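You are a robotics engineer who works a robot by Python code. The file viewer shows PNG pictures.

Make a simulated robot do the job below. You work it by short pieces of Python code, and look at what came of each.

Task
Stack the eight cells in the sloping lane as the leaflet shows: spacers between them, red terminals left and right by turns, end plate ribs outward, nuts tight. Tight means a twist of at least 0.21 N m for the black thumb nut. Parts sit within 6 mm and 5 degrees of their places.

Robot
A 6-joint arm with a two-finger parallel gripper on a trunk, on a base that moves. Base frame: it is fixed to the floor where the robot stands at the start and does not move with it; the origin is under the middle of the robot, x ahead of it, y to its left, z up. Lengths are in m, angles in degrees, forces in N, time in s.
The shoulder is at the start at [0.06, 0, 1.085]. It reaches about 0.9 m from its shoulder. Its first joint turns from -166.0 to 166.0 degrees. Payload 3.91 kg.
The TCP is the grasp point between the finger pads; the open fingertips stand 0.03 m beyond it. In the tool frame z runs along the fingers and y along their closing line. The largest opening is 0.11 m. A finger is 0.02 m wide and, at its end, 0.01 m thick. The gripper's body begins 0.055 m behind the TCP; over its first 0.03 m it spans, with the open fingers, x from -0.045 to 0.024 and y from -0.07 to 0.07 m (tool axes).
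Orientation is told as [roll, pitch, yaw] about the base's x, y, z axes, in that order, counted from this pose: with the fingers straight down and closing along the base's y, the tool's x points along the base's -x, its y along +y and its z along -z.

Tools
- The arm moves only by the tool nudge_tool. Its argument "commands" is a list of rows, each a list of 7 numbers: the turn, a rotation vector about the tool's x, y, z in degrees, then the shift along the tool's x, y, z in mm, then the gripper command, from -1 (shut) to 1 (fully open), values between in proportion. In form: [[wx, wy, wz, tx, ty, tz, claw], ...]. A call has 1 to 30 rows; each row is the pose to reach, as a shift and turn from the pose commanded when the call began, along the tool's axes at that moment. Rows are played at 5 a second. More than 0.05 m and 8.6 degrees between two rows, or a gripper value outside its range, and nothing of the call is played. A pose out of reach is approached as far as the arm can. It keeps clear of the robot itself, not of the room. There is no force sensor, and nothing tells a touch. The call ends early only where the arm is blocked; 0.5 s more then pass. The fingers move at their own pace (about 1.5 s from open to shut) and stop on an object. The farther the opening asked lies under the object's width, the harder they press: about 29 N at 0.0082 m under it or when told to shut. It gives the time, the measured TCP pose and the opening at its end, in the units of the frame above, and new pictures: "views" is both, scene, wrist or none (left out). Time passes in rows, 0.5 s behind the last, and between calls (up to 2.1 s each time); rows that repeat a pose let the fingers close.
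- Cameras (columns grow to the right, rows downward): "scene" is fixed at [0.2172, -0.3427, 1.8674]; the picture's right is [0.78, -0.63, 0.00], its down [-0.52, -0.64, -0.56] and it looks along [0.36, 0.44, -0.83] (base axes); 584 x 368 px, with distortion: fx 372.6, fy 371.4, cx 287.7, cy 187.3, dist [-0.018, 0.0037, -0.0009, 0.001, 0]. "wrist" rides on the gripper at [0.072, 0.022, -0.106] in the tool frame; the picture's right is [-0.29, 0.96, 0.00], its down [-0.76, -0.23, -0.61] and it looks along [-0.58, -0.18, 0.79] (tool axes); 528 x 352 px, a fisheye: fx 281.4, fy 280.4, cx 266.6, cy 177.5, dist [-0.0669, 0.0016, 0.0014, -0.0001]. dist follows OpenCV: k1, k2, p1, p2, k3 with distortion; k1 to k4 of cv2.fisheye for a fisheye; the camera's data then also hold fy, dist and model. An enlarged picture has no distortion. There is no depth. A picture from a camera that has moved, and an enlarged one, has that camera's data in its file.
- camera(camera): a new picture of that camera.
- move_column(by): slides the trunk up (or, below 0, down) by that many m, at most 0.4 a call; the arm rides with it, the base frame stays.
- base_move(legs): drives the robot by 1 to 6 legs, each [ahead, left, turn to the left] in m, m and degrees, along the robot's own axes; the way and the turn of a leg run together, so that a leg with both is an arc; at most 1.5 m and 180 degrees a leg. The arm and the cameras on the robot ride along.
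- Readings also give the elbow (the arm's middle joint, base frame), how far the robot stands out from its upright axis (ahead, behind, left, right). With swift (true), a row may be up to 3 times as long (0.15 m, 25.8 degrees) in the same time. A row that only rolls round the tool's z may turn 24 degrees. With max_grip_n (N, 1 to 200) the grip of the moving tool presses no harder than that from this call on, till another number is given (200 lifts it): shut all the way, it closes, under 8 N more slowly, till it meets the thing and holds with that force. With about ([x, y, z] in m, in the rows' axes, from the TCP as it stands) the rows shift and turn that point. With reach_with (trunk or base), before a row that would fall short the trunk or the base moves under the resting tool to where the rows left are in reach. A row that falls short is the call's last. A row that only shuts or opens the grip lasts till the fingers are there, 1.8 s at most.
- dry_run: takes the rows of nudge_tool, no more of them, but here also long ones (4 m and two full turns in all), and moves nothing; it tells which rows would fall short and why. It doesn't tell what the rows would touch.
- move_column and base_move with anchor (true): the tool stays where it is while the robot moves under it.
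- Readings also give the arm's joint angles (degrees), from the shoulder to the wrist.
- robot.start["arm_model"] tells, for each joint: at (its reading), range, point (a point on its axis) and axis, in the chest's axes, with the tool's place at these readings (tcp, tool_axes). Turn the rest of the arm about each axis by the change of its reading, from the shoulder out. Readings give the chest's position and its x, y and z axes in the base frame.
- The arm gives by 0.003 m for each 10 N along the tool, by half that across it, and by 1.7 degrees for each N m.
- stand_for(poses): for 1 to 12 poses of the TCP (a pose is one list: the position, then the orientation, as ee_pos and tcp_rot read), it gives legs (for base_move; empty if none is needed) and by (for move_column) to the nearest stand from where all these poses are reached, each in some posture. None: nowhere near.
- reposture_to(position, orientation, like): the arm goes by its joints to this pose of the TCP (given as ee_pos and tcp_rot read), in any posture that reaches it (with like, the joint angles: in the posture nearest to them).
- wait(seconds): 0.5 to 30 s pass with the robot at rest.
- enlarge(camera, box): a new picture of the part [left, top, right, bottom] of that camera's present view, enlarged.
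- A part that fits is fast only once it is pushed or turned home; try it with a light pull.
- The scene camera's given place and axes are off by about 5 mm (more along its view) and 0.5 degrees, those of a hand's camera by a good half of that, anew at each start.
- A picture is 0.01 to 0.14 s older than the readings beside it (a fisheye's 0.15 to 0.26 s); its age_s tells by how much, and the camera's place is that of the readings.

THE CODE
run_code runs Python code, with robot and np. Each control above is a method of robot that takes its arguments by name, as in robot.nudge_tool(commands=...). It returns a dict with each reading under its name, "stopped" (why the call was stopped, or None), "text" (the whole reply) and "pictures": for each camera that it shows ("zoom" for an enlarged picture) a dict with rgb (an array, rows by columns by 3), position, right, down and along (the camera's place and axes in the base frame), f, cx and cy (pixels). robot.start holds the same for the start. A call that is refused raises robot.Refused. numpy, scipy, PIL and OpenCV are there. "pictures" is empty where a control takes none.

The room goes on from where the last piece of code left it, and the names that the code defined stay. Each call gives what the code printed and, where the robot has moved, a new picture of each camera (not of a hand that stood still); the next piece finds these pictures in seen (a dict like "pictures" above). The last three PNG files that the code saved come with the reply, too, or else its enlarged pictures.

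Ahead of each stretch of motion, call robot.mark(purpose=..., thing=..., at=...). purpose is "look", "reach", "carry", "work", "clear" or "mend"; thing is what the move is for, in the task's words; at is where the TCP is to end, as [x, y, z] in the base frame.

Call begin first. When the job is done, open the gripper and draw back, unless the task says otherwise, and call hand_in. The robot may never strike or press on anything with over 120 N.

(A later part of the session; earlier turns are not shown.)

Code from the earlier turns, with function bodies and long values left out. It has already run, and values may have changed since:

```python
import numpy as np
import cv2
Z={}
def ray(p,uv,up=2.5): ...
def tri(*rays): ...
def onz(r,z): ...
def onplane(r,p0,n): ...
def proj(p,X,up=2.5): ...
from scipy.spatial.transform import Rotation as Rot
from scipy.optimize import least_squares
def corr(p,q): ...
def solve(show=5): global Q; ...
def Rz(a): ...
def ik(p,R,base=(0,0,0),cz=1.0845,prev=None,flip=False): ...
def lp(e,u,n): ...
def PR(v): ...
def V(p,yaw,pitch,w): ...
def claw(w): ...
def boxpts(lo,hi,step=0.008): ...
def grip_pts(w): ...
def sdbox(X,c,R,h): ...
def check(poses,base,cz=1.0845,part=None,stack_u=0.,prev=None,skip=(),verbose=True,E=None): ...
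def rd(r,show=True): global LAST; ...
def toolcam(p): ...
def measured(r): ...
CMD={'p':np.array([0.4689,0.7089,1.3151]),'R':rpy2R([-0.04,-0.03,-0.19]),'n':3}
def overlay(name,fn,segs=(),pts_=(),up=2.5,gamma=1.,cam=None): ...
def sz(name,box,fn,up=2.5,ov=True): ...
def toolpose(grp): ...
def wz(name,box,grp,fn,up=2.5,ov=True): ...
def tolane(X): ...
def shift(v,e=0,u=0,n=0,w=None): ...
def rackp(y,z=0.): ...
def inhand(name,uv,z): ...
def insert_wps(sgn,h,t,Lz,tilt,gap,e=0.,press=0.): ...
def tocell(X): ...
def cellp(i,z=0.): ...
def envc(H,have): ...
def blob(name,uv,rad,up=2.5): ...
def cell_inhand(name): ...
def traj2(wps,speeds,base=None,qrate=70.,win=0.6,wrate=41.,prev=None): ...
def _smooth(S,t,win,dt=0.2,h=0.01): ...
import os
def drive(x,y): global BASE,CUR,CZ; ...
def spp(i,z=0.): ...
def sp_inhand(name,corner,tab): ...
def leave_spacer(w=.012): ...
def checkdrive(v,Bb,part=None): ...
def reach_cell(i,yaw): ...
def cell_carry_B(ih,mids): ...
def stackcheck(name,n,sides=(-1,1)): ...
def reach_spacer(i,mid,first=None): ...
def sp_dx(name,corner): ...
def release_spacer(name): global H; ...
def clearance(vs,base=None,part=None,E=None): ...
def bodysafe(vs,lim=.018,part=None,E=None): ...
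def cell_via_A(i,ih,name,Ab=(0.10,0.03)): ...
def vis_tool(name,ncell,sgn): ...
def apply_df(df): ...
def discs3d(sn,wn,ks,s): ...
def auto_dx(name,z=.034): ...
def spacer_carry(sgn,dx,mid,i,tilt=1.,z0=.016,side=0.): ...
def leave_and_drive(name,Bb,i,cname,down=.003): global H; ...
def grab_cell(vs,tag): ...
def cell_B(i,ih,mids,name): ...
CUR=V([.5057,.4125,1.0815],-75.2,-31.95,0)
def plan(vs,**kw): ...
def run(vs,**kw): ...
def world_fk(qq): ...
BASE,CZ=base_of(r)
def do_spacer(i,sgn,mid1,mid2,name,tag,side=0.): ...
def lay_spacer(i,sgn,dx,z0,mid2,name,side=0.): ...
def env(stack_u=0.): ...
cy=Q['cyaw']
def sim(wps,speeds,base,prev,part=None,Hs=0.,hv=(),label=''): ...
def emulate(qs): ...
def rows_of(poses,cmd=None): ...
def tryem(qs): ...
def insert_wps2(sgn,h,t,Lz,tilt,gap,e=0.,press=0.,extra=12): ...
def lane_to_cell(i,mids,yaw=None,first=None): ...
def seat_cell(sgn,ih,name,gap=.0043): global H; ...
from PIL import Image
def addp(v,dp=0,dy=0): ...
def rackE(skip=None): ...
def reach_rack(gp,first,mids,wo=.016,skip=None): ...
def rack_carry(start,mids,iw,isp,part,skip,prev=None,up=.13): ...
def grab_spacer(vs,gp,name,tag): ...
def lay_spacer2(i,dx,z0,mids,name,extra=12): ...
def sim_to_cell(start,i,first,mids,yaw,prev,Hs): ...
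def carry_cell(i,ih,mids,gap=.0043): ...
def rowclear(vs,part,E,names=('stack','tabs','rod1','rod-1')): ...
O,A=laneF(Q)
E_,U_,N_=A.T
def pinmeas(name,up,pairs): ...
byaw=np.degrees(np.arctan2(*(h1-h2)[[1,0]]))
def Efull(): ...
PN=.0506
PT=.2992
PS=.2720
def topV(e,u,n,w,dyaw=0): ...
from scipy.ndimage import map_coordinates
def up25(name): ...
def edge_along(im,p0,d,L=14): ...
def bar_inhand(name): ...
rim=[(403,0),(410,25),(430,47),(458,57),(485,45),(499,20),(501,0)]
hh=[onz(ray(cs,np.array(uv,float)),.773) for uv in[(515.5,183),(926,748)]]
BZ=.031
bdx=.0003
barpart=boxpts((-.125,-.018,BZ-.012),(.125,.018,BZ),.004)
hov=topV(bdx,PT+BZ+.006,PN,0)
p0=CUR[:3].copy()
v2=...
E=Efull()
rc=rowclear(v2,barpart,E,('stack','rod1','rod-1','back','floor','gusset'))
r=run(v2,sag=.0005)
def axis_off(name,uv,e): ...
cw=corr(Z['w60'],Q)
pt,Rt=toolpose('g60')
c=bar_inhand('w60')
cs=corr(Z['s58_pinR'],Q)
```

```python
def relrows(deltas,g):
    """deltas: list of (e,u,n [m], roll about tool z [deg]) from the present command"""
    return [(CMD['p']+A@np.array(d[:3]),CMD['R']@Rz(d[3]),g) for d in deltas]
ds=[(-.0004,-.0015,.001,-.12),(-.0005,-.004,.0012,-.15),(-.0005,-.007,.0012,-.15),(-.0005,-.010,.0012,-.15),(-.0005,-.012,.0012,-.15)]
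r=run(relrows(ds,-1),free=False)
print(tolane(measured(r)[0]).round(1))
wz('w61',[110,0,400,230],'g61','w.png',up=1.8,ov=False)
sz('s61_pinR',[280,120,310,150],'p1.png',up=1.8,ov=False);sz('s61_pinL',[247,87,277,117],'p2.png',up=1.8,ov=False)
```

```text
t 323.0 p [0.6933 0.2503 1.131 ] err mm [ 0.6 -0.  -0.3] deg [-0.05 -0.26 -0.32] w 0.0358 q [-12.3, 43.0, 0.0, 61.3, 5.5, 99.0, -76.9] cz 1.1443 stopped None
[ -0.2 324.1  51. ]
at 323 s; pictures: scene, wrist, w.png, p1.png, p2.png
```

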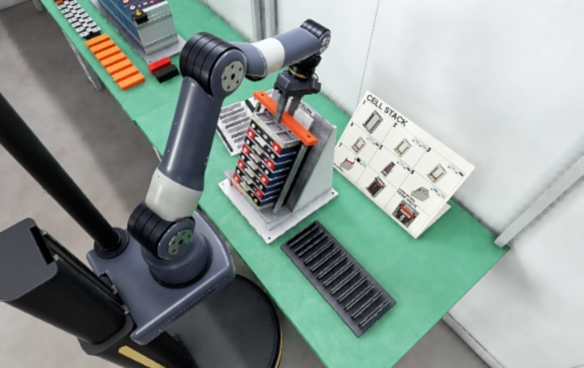

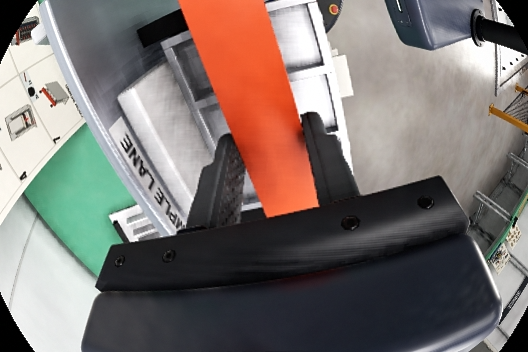

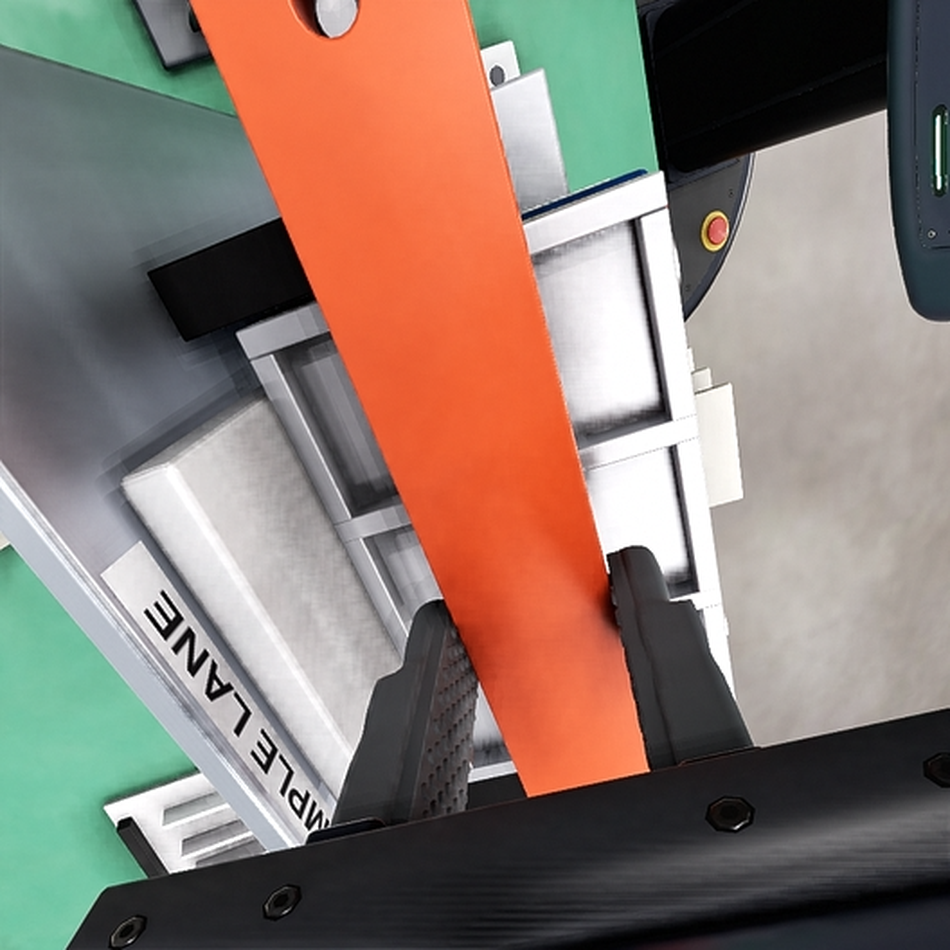

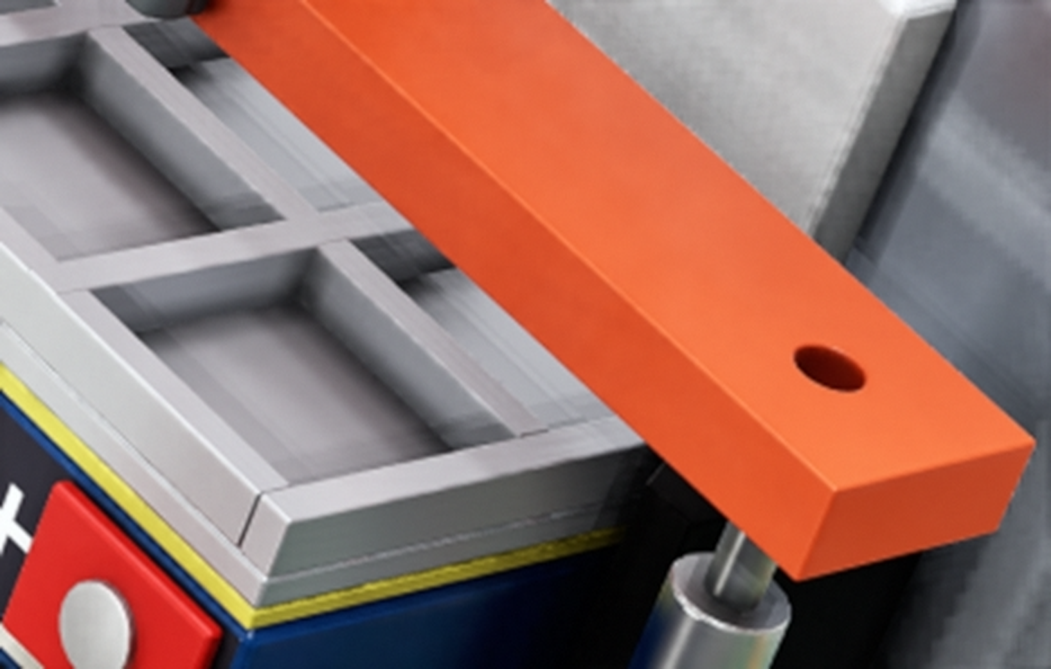

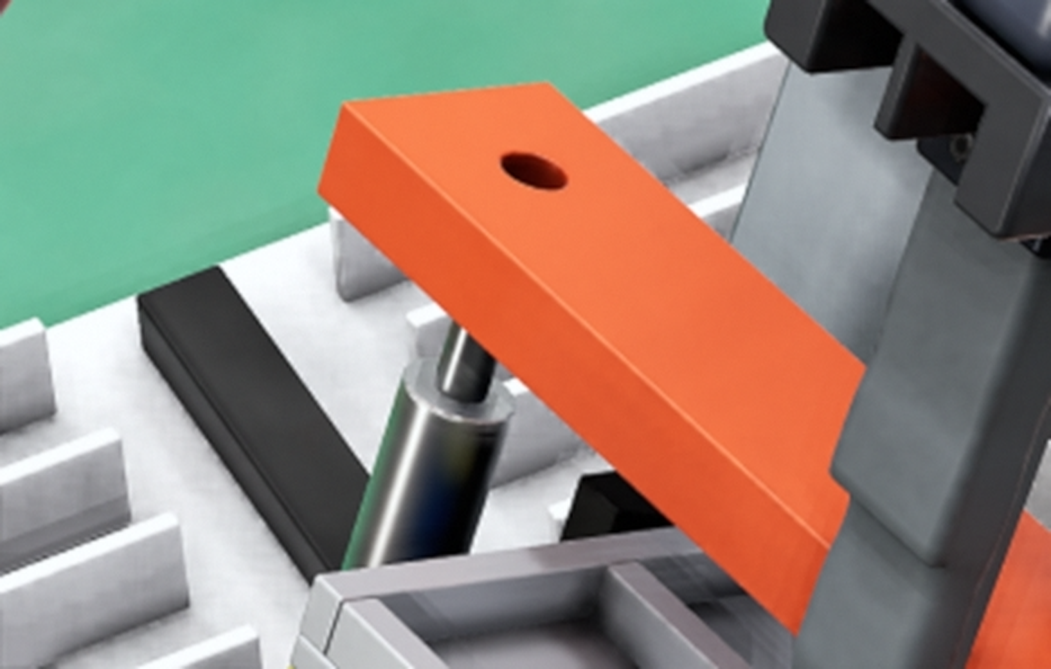

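```python
k=2.5/1.8
a,b=axis_off('s61_pinR',(830*k,368*k),-.105),axis_off('s61_pinL',(533.5*k,171*k),.105);print(a,b)
assert abs(float(a[2][2:])-float(b[2][2:]))<1.2
us=[-.002,-.007,-.012,-.016,-.019,-.0205,-.0208]
r=run(relrows([(0,u,0,0) for u in us],-1),free=False)
print(tolane(measured(r)[0]).round(1))
wz('w62',[110,0,400,230],'g62','w.png',up=1.8,ov=False)
sz('s62_pinR',[280,120,310,150],'p1.png',up=2.5,ov=False);sz('s62_pinL',[247,87,277,117],'p2.png',up=2.5,ov=False)
```

```text
('off 0.13 along', array([0.83, 0.  , 0.56]), 'u 305.5') ('off -0.43 along', array([ 0.72, -0.  ,  0.69]), 'u 305.1')
t 324.6 p [0.6853 0.2502 1.1129] err mm [ 1.  -0.2  0.5] deg [ 0.04 -0.23 -0.37] w 0.0358 q [-12.4, 42.9, 0.0, 64.9, 5.6, 95.5, -77.2] cz 1.1443 stopped None
[ -0.4 304.2  50.9]
at 325 s; pictures: scene, wrist, w.png, p1.png, p2.png
```

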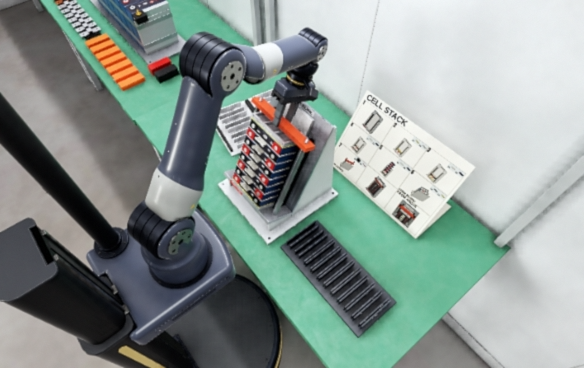

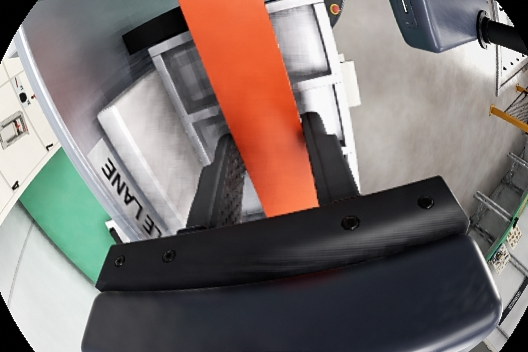

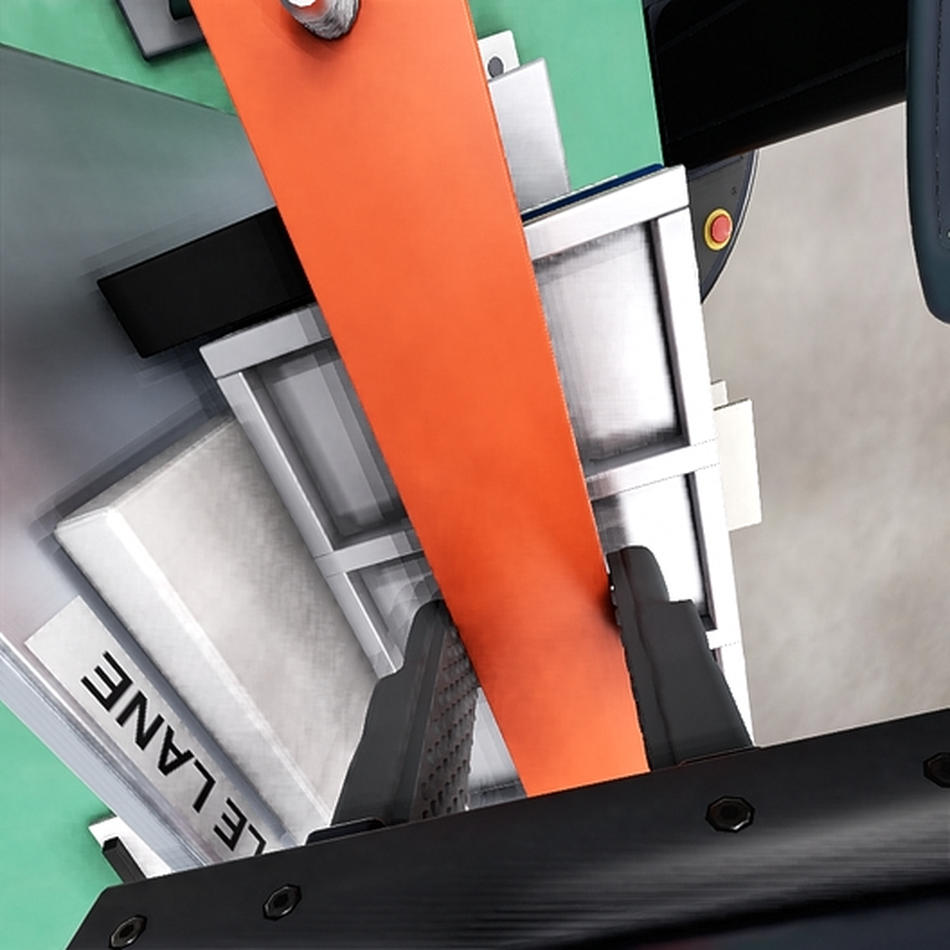

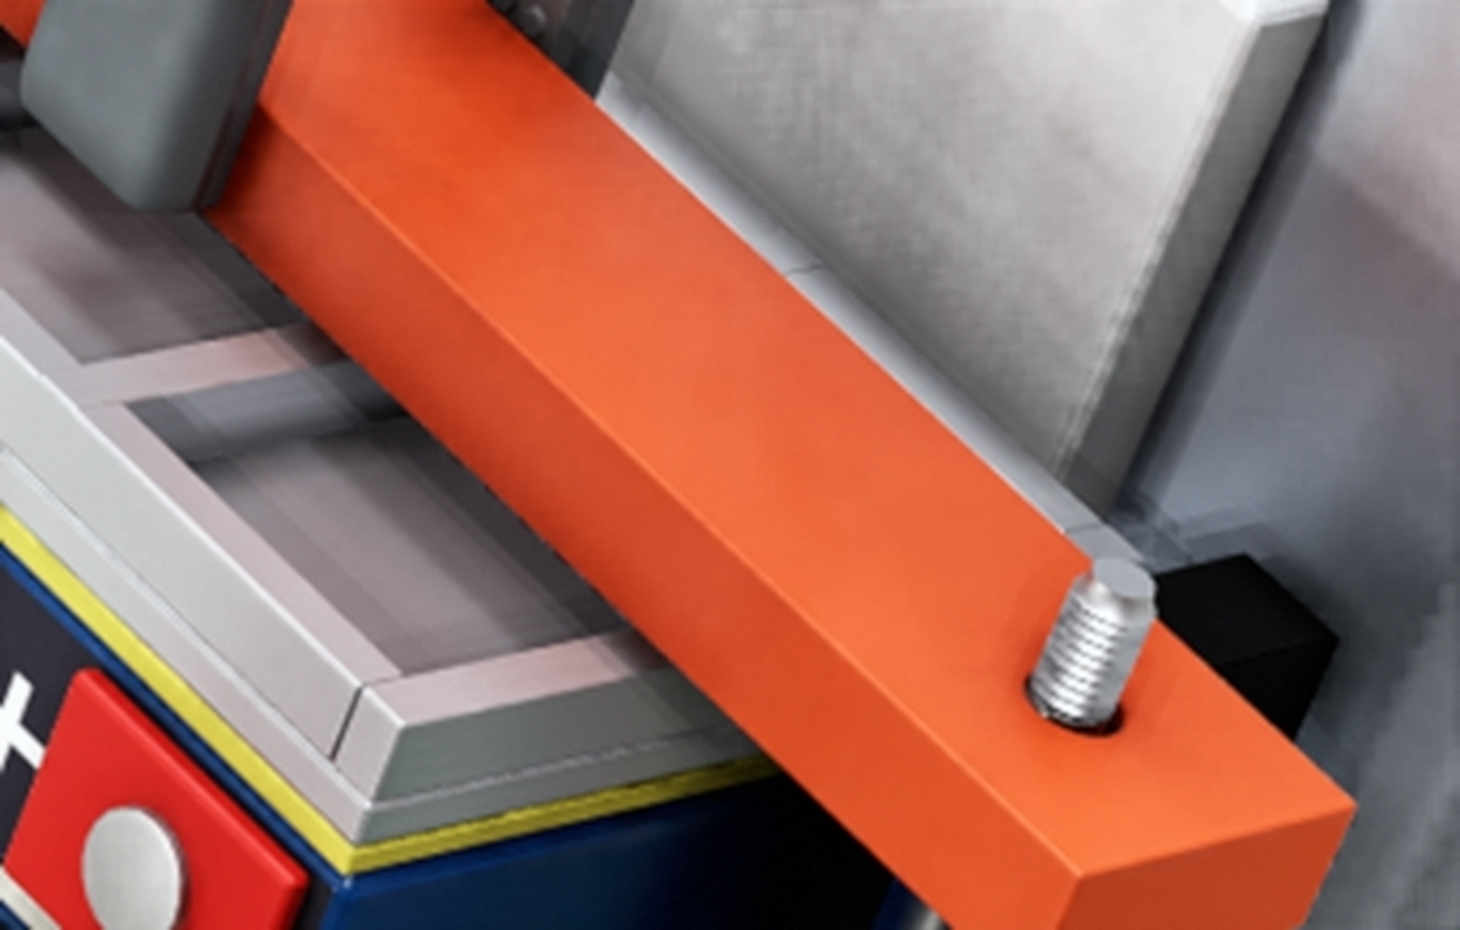

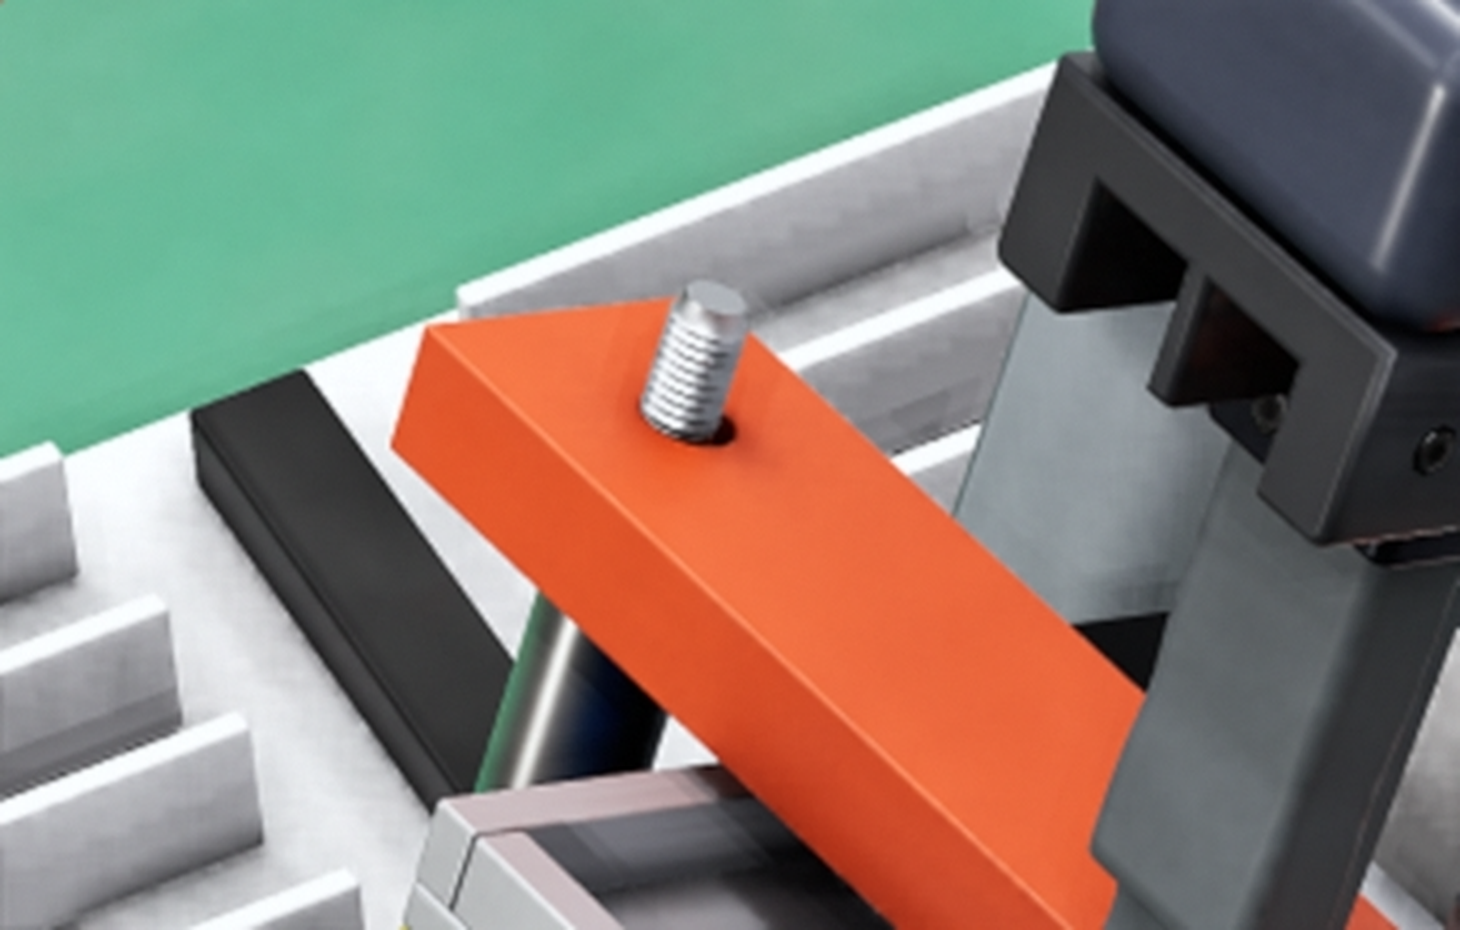

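```python
print(axis_off('s62_pinR',(1075,705),-.105),axis_off('s62_pinL',(688,420),.105))
sz('s62_n1',[180,151,200,171],'n1.png',up=2.5,ov=False);sz('s62_n2',[180,126,200,146],'n2.png',up=2.5,ov=False)
print(LAST['text'])
```

```text
('off -0.47 along', array([0.83, 0.  , 0.56]), 'u 284.6') ('off -0.88 along', array([0.72, 0.  , 0.69]), 'u 285.2')
time_s: 324.6
ee_pos: [0.6846, 0.2502, 1.113]
tcp_rot: [24.0, -0.1, 89.0]
width: 0.0358
joint angles: [-12.4, 42.9, 0.0, 64.9, 5.6, 95.5, -77.2]
elbow: [0.465, 0.1806, 1.433]
joints allow a turn about the tool's z of: [250.0, -90.0]
trunk travel left (down, up): [-0.585, 0.005]
robot x, y, heading: [0.1801, 0.1296, 0.1]
stands out: [0.643, 0.296, 0.296, 0.296]
chest position: [0.1849, 0.1325, 1.1443]
chest axes: [[1.0, 0.0015, -0.0011], [-0.0015, 1.0, -0.0007], [0.0011, 0.0008, 1.0]]
at 325 s; pictures: n1.png, n2.png
```

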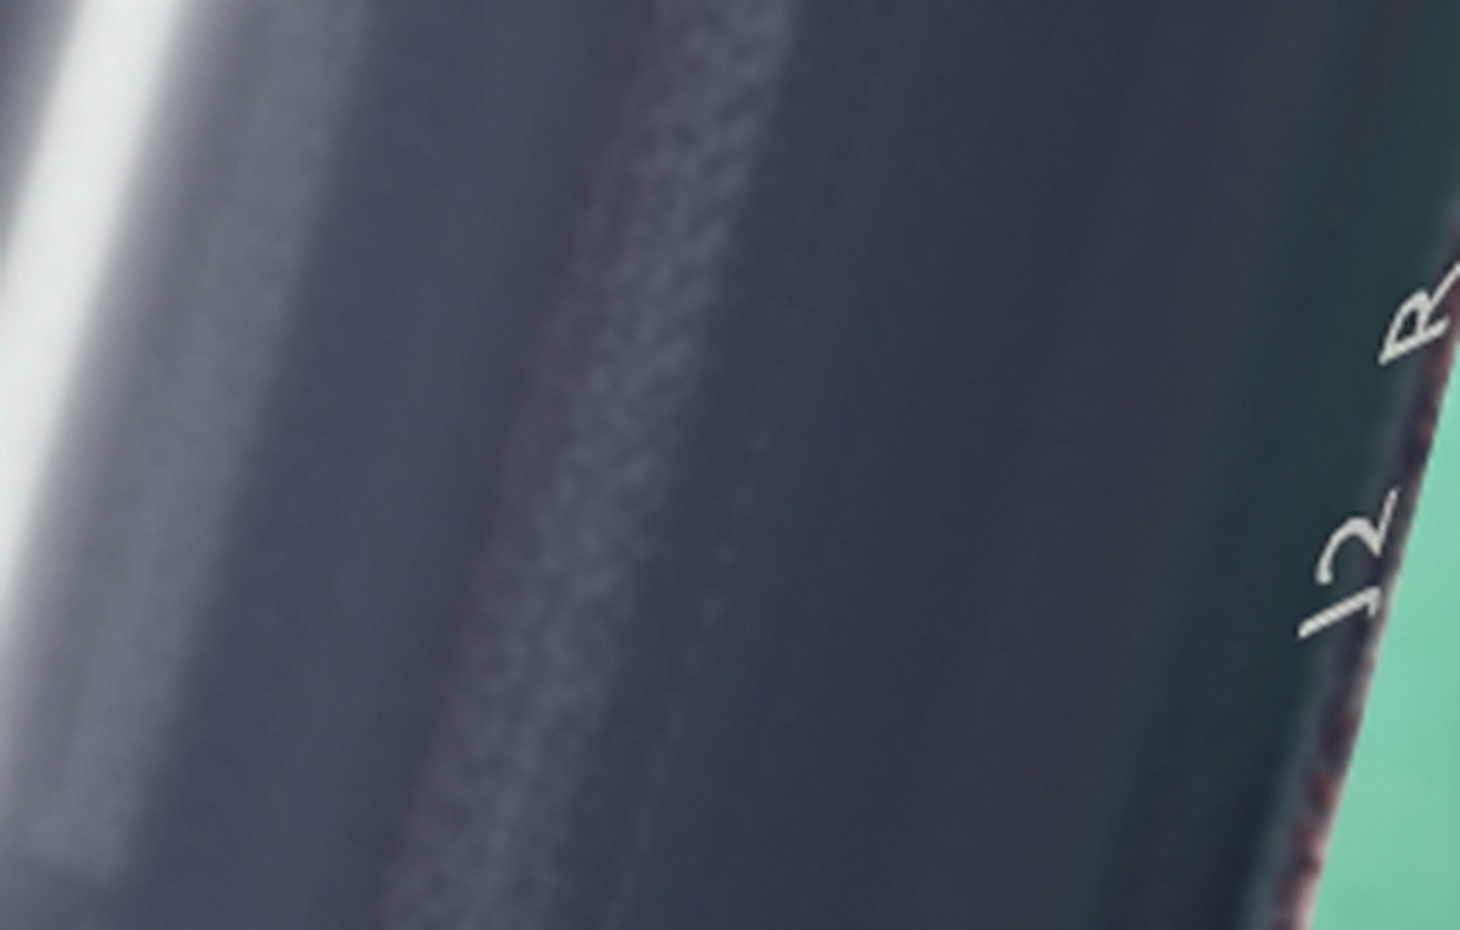

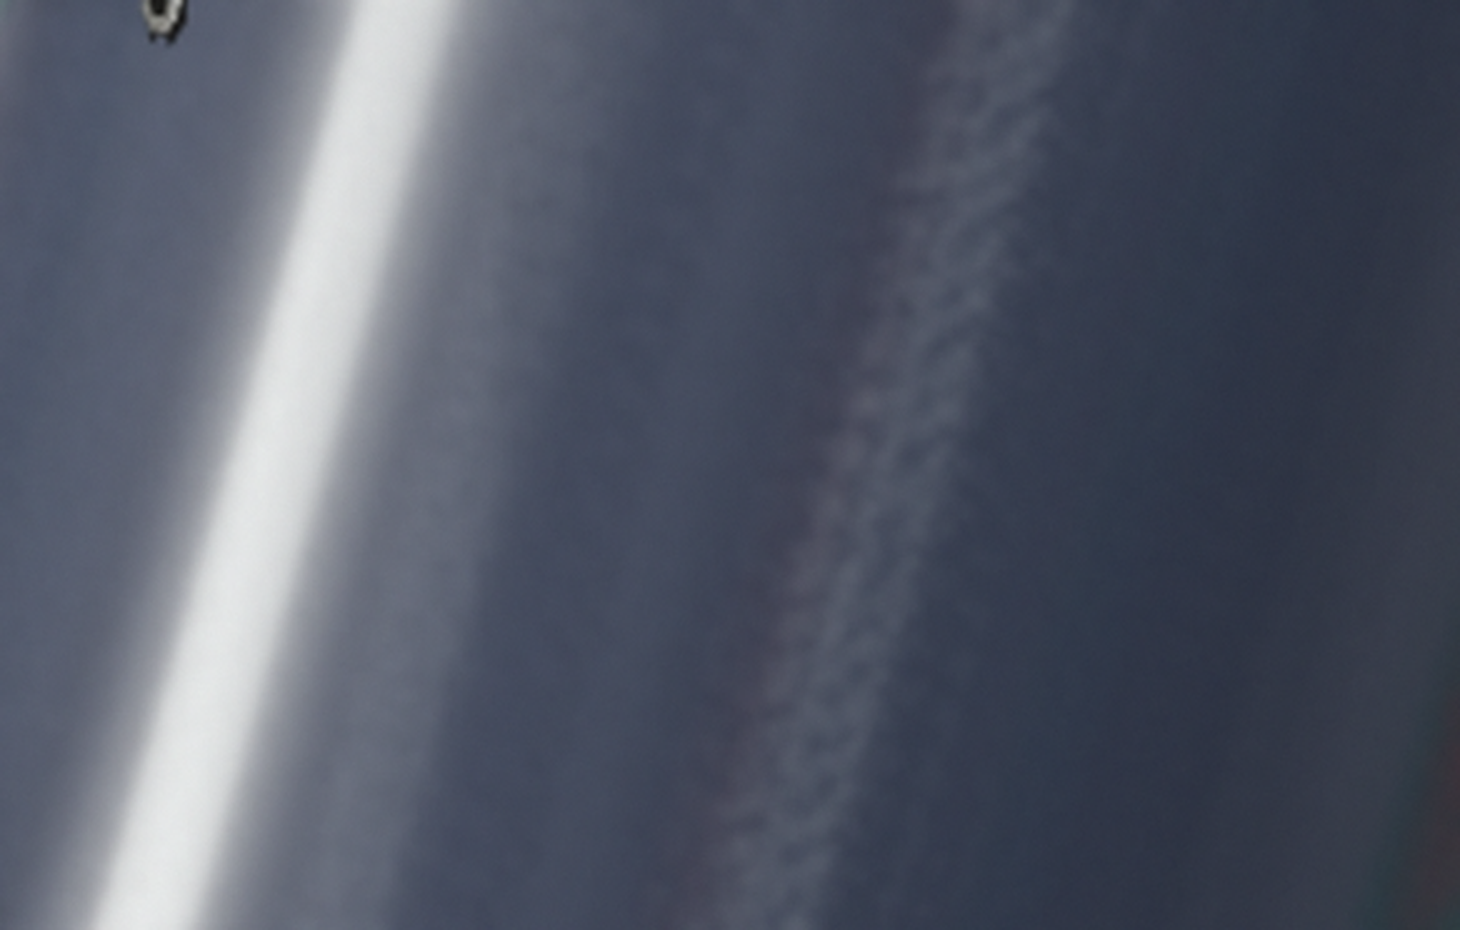

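```python
def showz(name,fn,gamma=1.,up=2.5,crop=None):
    im=Z[name]['rgb']
    if crop: im=im[crop[1]:crop[3],crop[0]:crop[2]]
    im=cv2.resize(im,None,fx=up,fy=up,interpolation=cv2.INTER_CUBIC)
    Image.fromarray((255*(im/255.)**gamma).astype(np.uint8)).save(fn)
showz('nuts','a.png',.6);showz('w1_nuts','b.png',.6)
showz('s52','c.png',.6,10,(20,215,90,275))
```

```text
at 325 s; pictures: a.png, b.png, c.png
```

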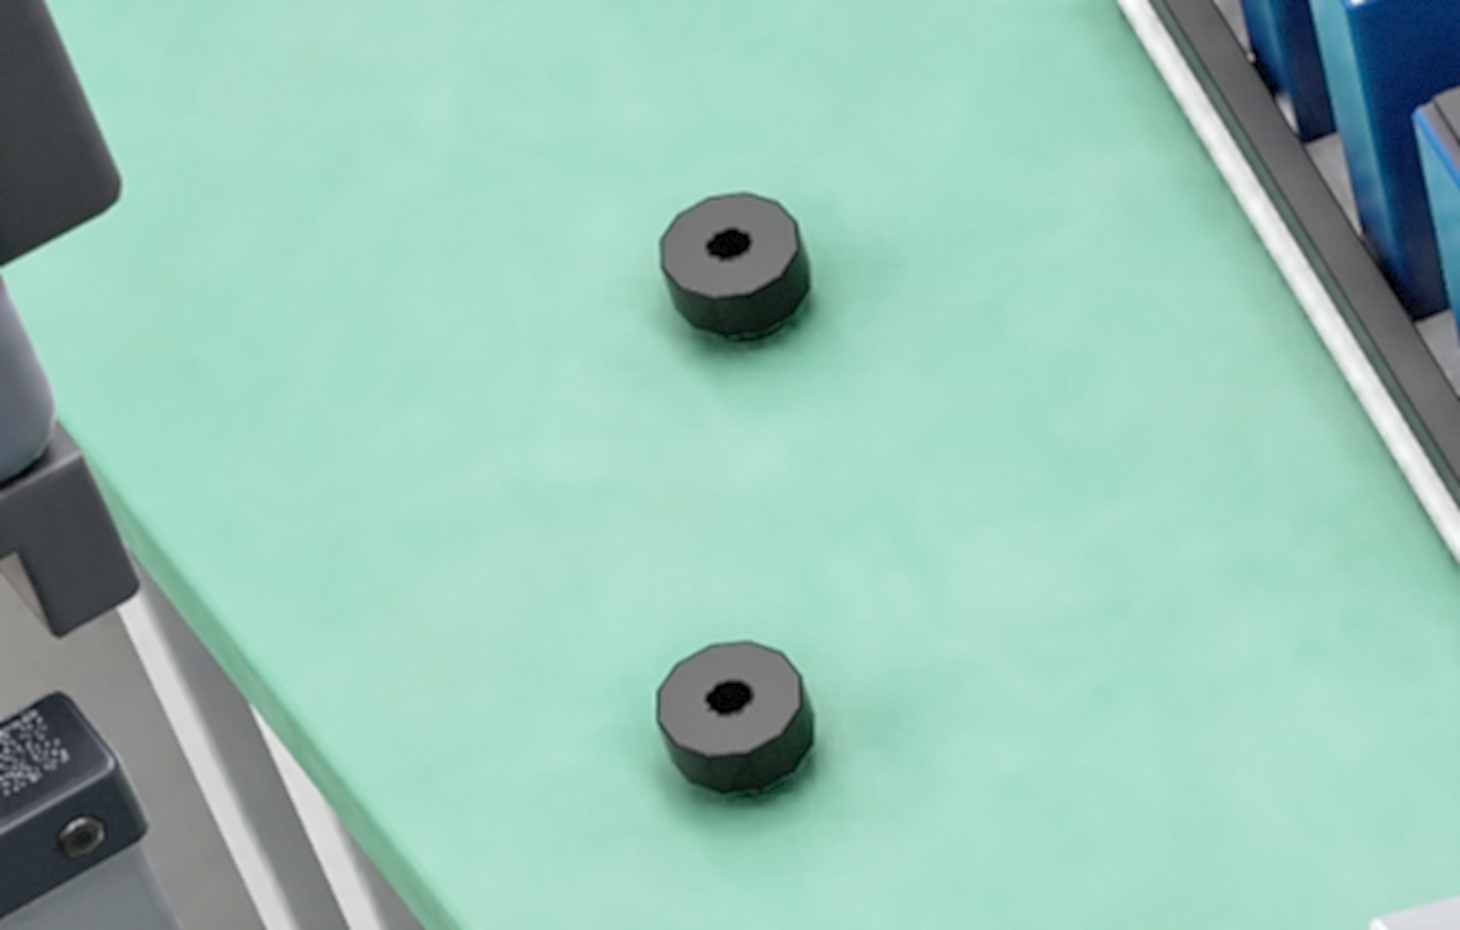

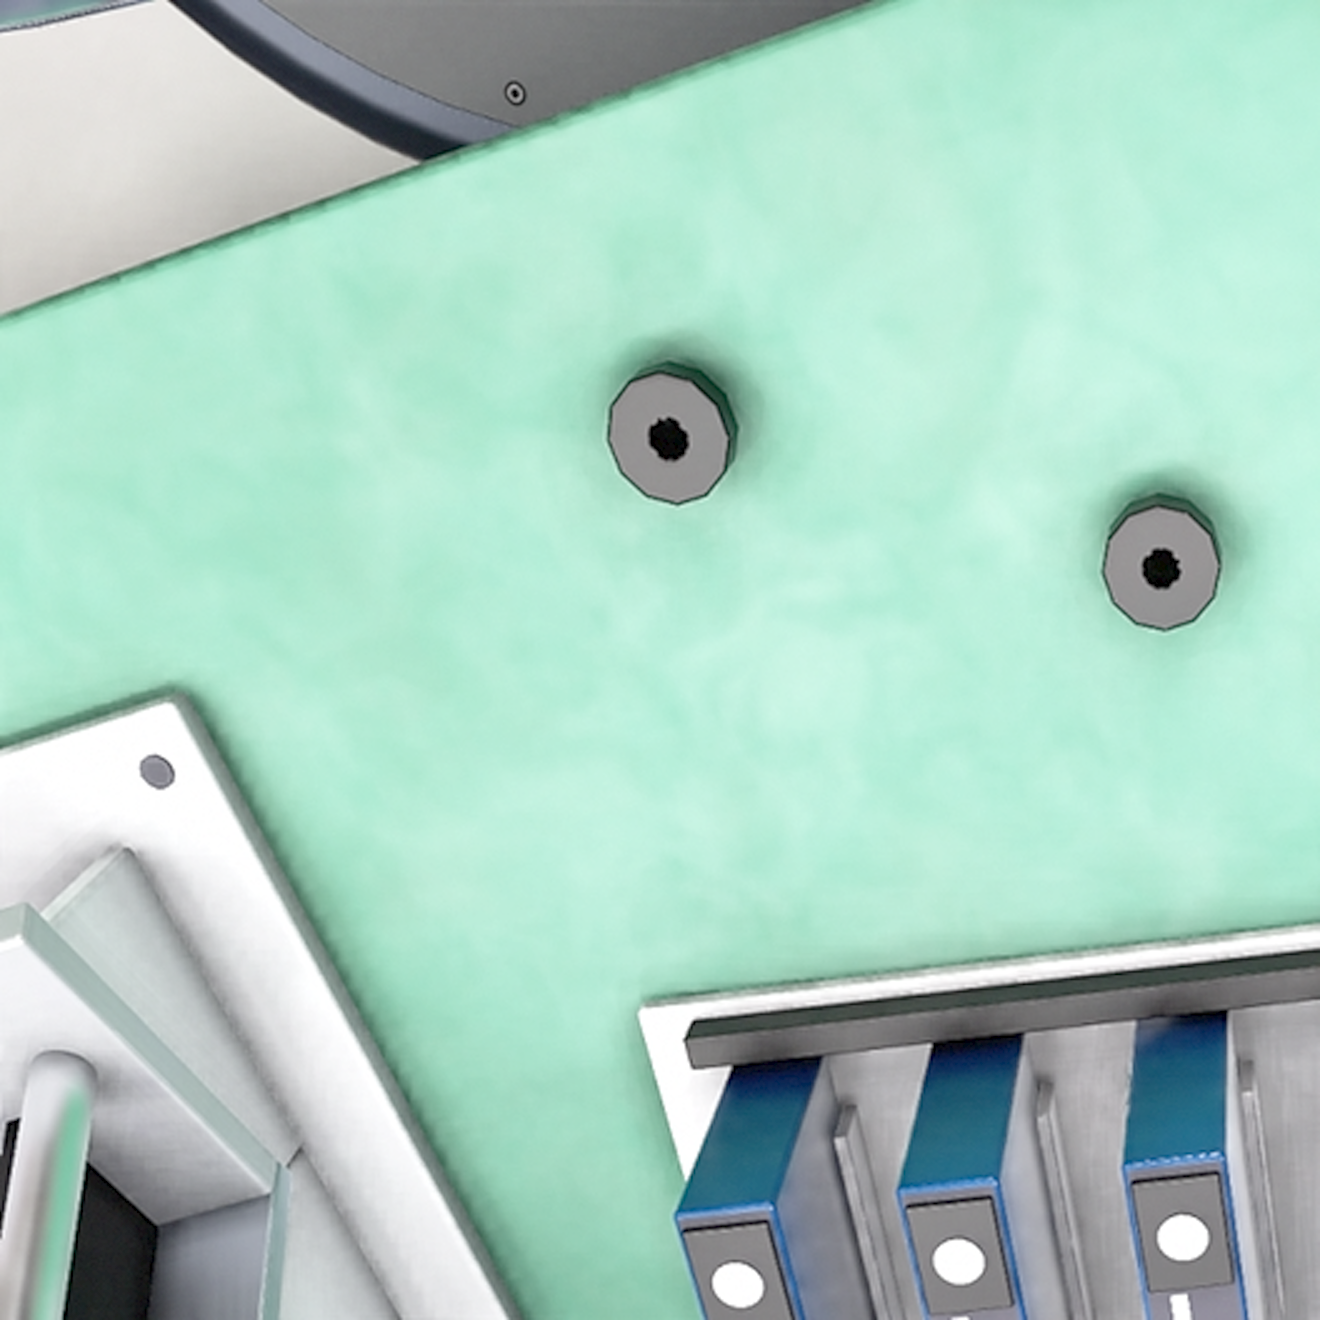

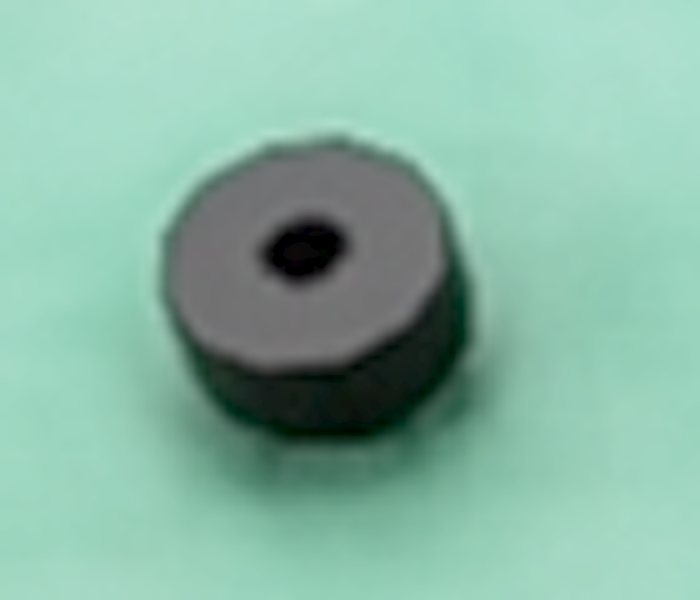

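```python
def fit12(P):
    c=P.mean(0);d=P-c;z=(d[:,0]+1j*d[:,1]);return c,np.abs(z).mean(),np.degrees(np.angle((z**12).sum()))/12
cw=corr(Z['w1_nuts'],Q);cs=corr(Z['nuts'],Q)
v1=[(663,373),(692,384),(716,408),(729,440),(725,473),(706,496),(677,504),(645,494),(620,469),(608,435),(613,402),(634,380)]
v2_=[(1160,507),(1188,514),(1211,535),(1220,565),(1213,597),(1193,620),(1164,629),(1135,621),(1112,599),(1104,568),(1111,538),(1132,515)]
for vv,sc in((v1,(729.5,697.5)),(v2_,(729,244.5))):
    X,e=tri(ray(cw,np.mean(vv,0)),ray(cs,np.array(sc)));print('centre',X,e)
    P=np.array([onz(ray(cw,np.array(p,float)),X[2]) for p in vv])[:,:2];c_,R_,a_=fit12(P);print(c_,'across corners %.1f flats %.1f'%(2000*R_,2000*R_*np.cos(np.pi/12)),'vertex angle',a_)
    segs=[]
    for h,rr in((0,R_),(.012,R_),(.018,.011)):
        ring=[np.r_[X[:2]+rr*np.array([np.cos(t),np.sin(t)]),X[2]-h] for t in np.radians(a_+30*np.arange(13))];segs+=list(zip(ring[:-1],ring[1:]))
    if vv is v1: S=segs
    else: S+=segs
overlay('nuts','t.png',segs=S,up=7.5,gamma=.6);im=Image.open('t.png');im.crop((1900,1850,2550,2500)).resize((1300,1300)).save('t.png')
```

```text
centre [0.4772 0.556  0.7787] [np.float64(0.3), np.float64(0.3)]
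[0.477 0.556] across corners 29.1 flats 28.1 vertex angle 11.202729253014658
centre [0.5402 0.6611 0.7783] [np.float64(0.2), np.float64(0.2)]
[0.5401 0.6611] across corners 28.9 flats 27.9 vertex angle 14.159471987345507
at 325 s; pictures: t.png
```

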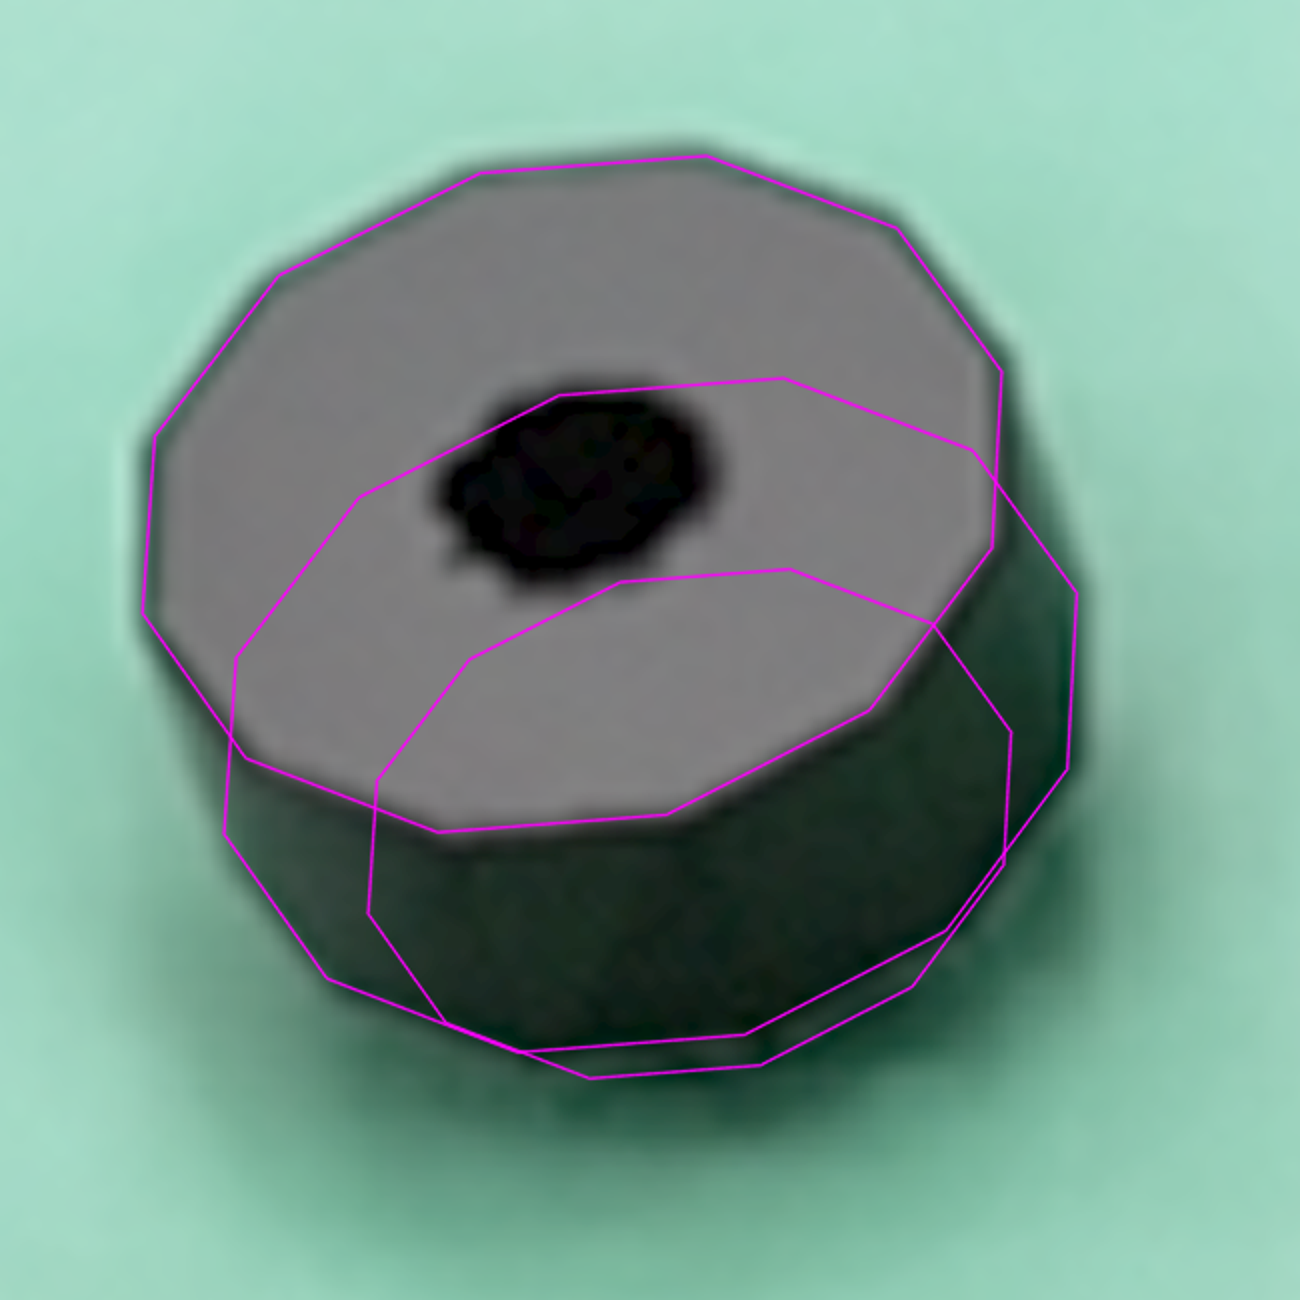

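```python
NUT={1:(np.array([.4772,.556,.7785]),26.2),2:(np.array([.5402,.6611,.7785]),29.2)}
BT=.2845
def Ebar():
    E=Efull();E['bar']=(lp(0,BT-.006,.051),A,np.array([.125,.006,.018]));del E['tabs']
    E['tray']=(np.r_[cellp(2)[:2]+[.085,0],.775],Rz(cy),np.array([.18,.13,.015]))
    return E
def RV(e,u,n,roll,w):
    """tool z down the rods; roll 0: tool x to the right; positive roll is clockwise from above"""
    return (lp(e,u,n),PR(topV(0,0,0,0))[1]@Rz(roll),claw(w))
def ptraj(wps,speeds,win=.6,prev=None,qrate=70.,wrate=40.):
    """smooth rows through poses (p,R,claw)"""
    prev=np.array(LAST['joint angles'],float) if prev is None else prev
    S=[];dT=[];pq=ik(wps[0][0],wps[0][1],BASE,CZ,prev)[0];lq=None
    def vec(p,R,g):
        nonlocal lq
        q=Rot.from_matrix(R).as_quat()
        if lq is not None and q@lq<0: q=-q
        lq=q;return np.r_[p,q,g]
    S.append(vec(*wps[0]))
    for a,b,s in zip(wps[:-1],wps[1:],speeds):
        rv=Rot.from_matrix(a[1].T@b[1]).as_rotvec()
        T=max(np.linalg.norm(b[0]-a[0])/s,np.degrees(np.linalg.norm(rv))/wrate,.01);n=max(1,int(np.ceil(T/.04)))
        for k in range(1,n+1):
            f=k/n;p=a[0]+(b[0]-a[0])*f;R=a[1]@Rot.from_rotvec(rv*f).as_matrix()
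            qq=ik(p,R,BASE,CZ,pq)[0];assert qq is not None,('out of reach',p)
            dT.append(max(T/n,np.abs(qq-pq).max()/qrate));pq=qq;S.append(vec(p,R,a[2]+(b[2]-a[2])*f))
    return [(x[:3],Rot.from_quat(x[3:7]/np.linalg.norm(x[3:7])).as_matrix(),float(np.clip(x[7],-1,1))) for x in _smooth(np.array(S),np.r_[0,np.cumsum(dT)],win)]
def PV(v): return (*PR(v),claw(v[5]))
def pplan(ps,E,part=None,prev=None,dry=True):
    q=check(ps,BASE,CZ,prev=np.array(LAST['joint angles'],float) if prev is None else prev,part=part,E=E);assert q is not None and len(ps)<=30
    if dry:
        t=robot.dry_run(commands=rows_of(ps))['text'];assert t.startswith('every row is in reach'),t
    return q
def here(w): return (CMD['p'].copy(),CMD['R'].copy(),claw(w))
def pshift(P,e=0,u=0,n=0,w=None): return (P[0]+A@np.array([e,u,n]),P[1],P[2] if w is None else claw(w))
o=pshift(here(.045),u=-.0003);o2=pshift(o,u=.035)
vrel=[o,o]+ptraj([o,o2],[.09],win=.4);qr=pplan(vrel,Ebar())
gp=NUT[1][0]+[0,0,.017];yw=146.2
vs=ptraj([o2,RV(.06,.365,.075,-8,.044),PV(V([.56,.48,1.07],125,-8,.042)),PV(V(gp+[.008,-.008,.09],yw-2,0,.042)),PV(V(gp+[0,0,.028],yw,0,.042))],[.18,.23,.23,.14],prev=qr[-1])
q=pplan(vs,Ebar(),prev=qr[-1],dry=False);print(q.round(0));print(emulate(q))
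for e in(.105,-.105):
    for roll in(-100,-90,-80,0,240): print(e,roll,ik(*RV(e,.335,.051,roll,0)[:2],BASE,CZ)[0].round(1))
```

```text
rows 6 qmin [-12.  43.   0.  59.   5.  96. -77.] qmax [-12.  43.   0.  65.   5. 102. -77.] dqmax [0. 0. 0. 3. 0. 3. 0.]
  near: {'fingers/back': (np.float64(25.1), 3), 'fingers/floor': (np.float64(15.1), 3), 'fingers/stack': (np.float64(3.8), 0), 'fingers/bar': (np.float64(3.8), 2), 'body/back': (np.float64(19.2), 0)}
rows 17 qmin [-61.  38.   0.  55.   0.  34. -85.] qmax [-12.  65.   0.  84.   7. 105. -77.] dqmax [6. 5. 0. 6. 1. 7. 1.]
  near: {'fingers/back': (np.float64(25.8), 0), 'fingers/floor': (np.float64(19.8), 0), 'fingers/bar': (np.float64(6.9), 4), 'fingers/rod1': (np.float64(2.5), 4), 'fingers/stack': (np.float64(29.8), 4)}
[[-12.  43.   0.  59.   5. 102. -77.]
 [-14.  43.   0.  57.   6. 103. -77.]
 [-17.  43.   0.  55.   7. 105. -78.]
 [-21.  41.   0.  58.   7. 102. -79.]
 [-26.  39.   0.  64.   7.  95. -80.]
 [-32.  38.   0.  69.   6.  88. -80.]
 [-37.  38.   0.  72.   4.  82. -80.]
 [-43.  39.   0.  75.   3.  76. -79.]
 [-48.  40.   0.  78.   2.  69. -79.]
 [-51.  43.   0.  81.   1.  62. -81.]
 [-54.  47.   0.  83.   1.  55. -82.]
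 [-56.  51.   0.  84.   1.  48. -83.]
 [-59.  55.   0.  84.   0.  42. -84.]
 [-60.  60.   0.  83.   0.  38. -84.]
 [-61.  63.   0.  81.   0.  35. -85.]
 [-61.  65.   0.  80.   0.  34. -85.]
 [-61.  65.   0.  80.   0.  34. -85.]]
every row is in reach
0.105 -100 [ -22.3   48.9    0.    49.5    9.6  104.  -166.4]
0.105 -90 [ -22.3   48.9    0.    49.5    9.6  104.  -156.4]
0.105 -80 [ -22.3   48.9    0.    49.5    9.6  104.  -146.4]
0.105 0 [-22.3  48.9   0.   49.5   9.6 104.  -66.4]
0.105 240 [-22.3  48.9   0.   49.5   9.6 104.  173.6]
-0.105 -100 [ -1.2  41.2   0.   62.8   0.9 100.3 172. ]
-0.105 -90 [  -1.2   41.2    0.    62.8    0.9  100.3 -178. ]
-0.105 -80 [  -1.2   41.2    0.    62.8    0.9  100.3 -168. ]
-0.105 0 [ -1.2  41.2   0.   62.8   0.9 100.3 -88. ]
-0.105 240 [ -1.2  41.2   0.   62.8   0.9 100.3 152. ]
at 325 s; pictures: scene, wrist
```

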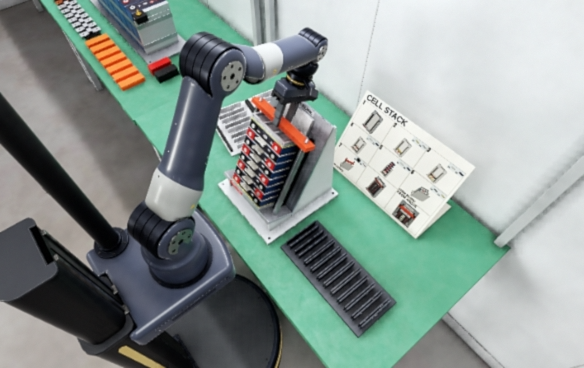

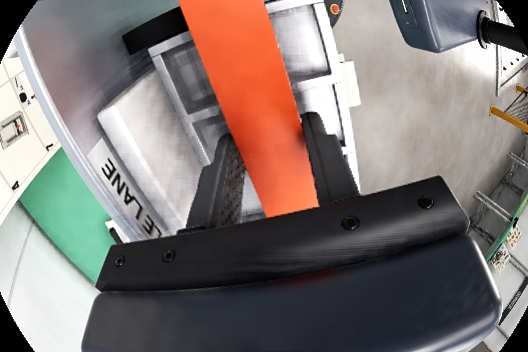

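```python
wps=[o2,RV(.05,.362,.07,-6,.044),RV(.15,.352,.11,-17,.043),PV(V([.53,.50,1.0],132,-5,.042)),PV(V(gp+[.006,-.006,.085],yw-1.5,0,.042)),PV(V(gp+[0,0,.028],yw,0,.042))]
vs=ptraj(wps,[.18,.23,.23,.23,.14],prev=qr[-1]);q=pplan(vs,Ebar(),prev=qr[-1],dry=False)
def minclear(ps,E,part=None):
    m={}
    for p,R,g in ps:
        G=grip_pts((g+1)*.055)
        if part is not None: G['part']=part
        for k,X in G.items():
            X=X@R.T+p
            for n,bx in E.items(): m[(k,n)]=min(m.get((k,n),1),sdbox(X,*bx).min())
    return m
m=minclear(vs,Ebar());assert min(m.values())>.018,{k:v for k,v in m.items() if v<.018}
robot.mark(purpose='clear',thing='orange bar',at=[float(v) for v in o2[0]])
r=run(vrel,free=False);assert r['width']>.043
sz('s63_pinR',[280,120,310,150],'p1.png',up=2.5,ov=False);sz('s63_pinL',[247,87,277,117],'t.png',up=2.5,ov=False);wz('w63',[110,0,400,230],'g63','t.png',ov=False);os.remove('t.png')
pplan(vs,Ebar())
robot.mark(purpose='reach',thing='first thumb nut',at=[float(v) for v in gp])
r=run(vs)
wz('w64',[200,100,340,220],'g64','w.png',ov=False);showz('w64','w.png',.6)
```

```text
rows 17 qmin [-61.  40.   0.  54.   0.  34. -85.] qmax [-12.  65.   0.  84.  11. 106. -77.] dqmax [5. 5. 0. 7. 2. 9. 2.]
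  near: {'fingers/back': (np.float64(25.8), 0), 'fingers/floor': (np.float64(19.8), 0), 'fingers/bar': (np.float64(24.6), 0), 'fingers/rod1': (np.float64(30.0), 4)}
t 326.7 p [0.6987 0.2502 1.1447] err mm [0.2 0.  0.6] deg [-0.02 -0.16  0.17] w 0.0448 q [-12.2, 43.2, 0.0, 58.7, 5.4, 101.5, -77.3] cz 1.1443 stopped None
rows 17 qmin [-61.  40.   0.  54.  -0.  34. -85.] qmax [-12.  65.   0.  84.  11. 106. -77.] dqmax [5. 5. 0. 7. 2. 9. 2.]
  near: {'fingers/back': (np.float64(25.8), 0), 'fingers/floor': (np.float64(19.8), 0), 'fingers/bar': (np.float64(24.6), 0), 'fingers/rod1': (np.float64(30.0), 4)}
t 330.4 p [0.4782 0.5565 0.8233] err mm [ 1.   0.5 -0.2] deg [ 0.16 -0.05 -0.07] w 0.0423 q [-61.0, 65.5, 0.0, 80.2, 0.1, 34.1, -85.1] cz 1.1447 stopped None
at 330 s; pictures: scene, wrist, p1.png, w.png
```

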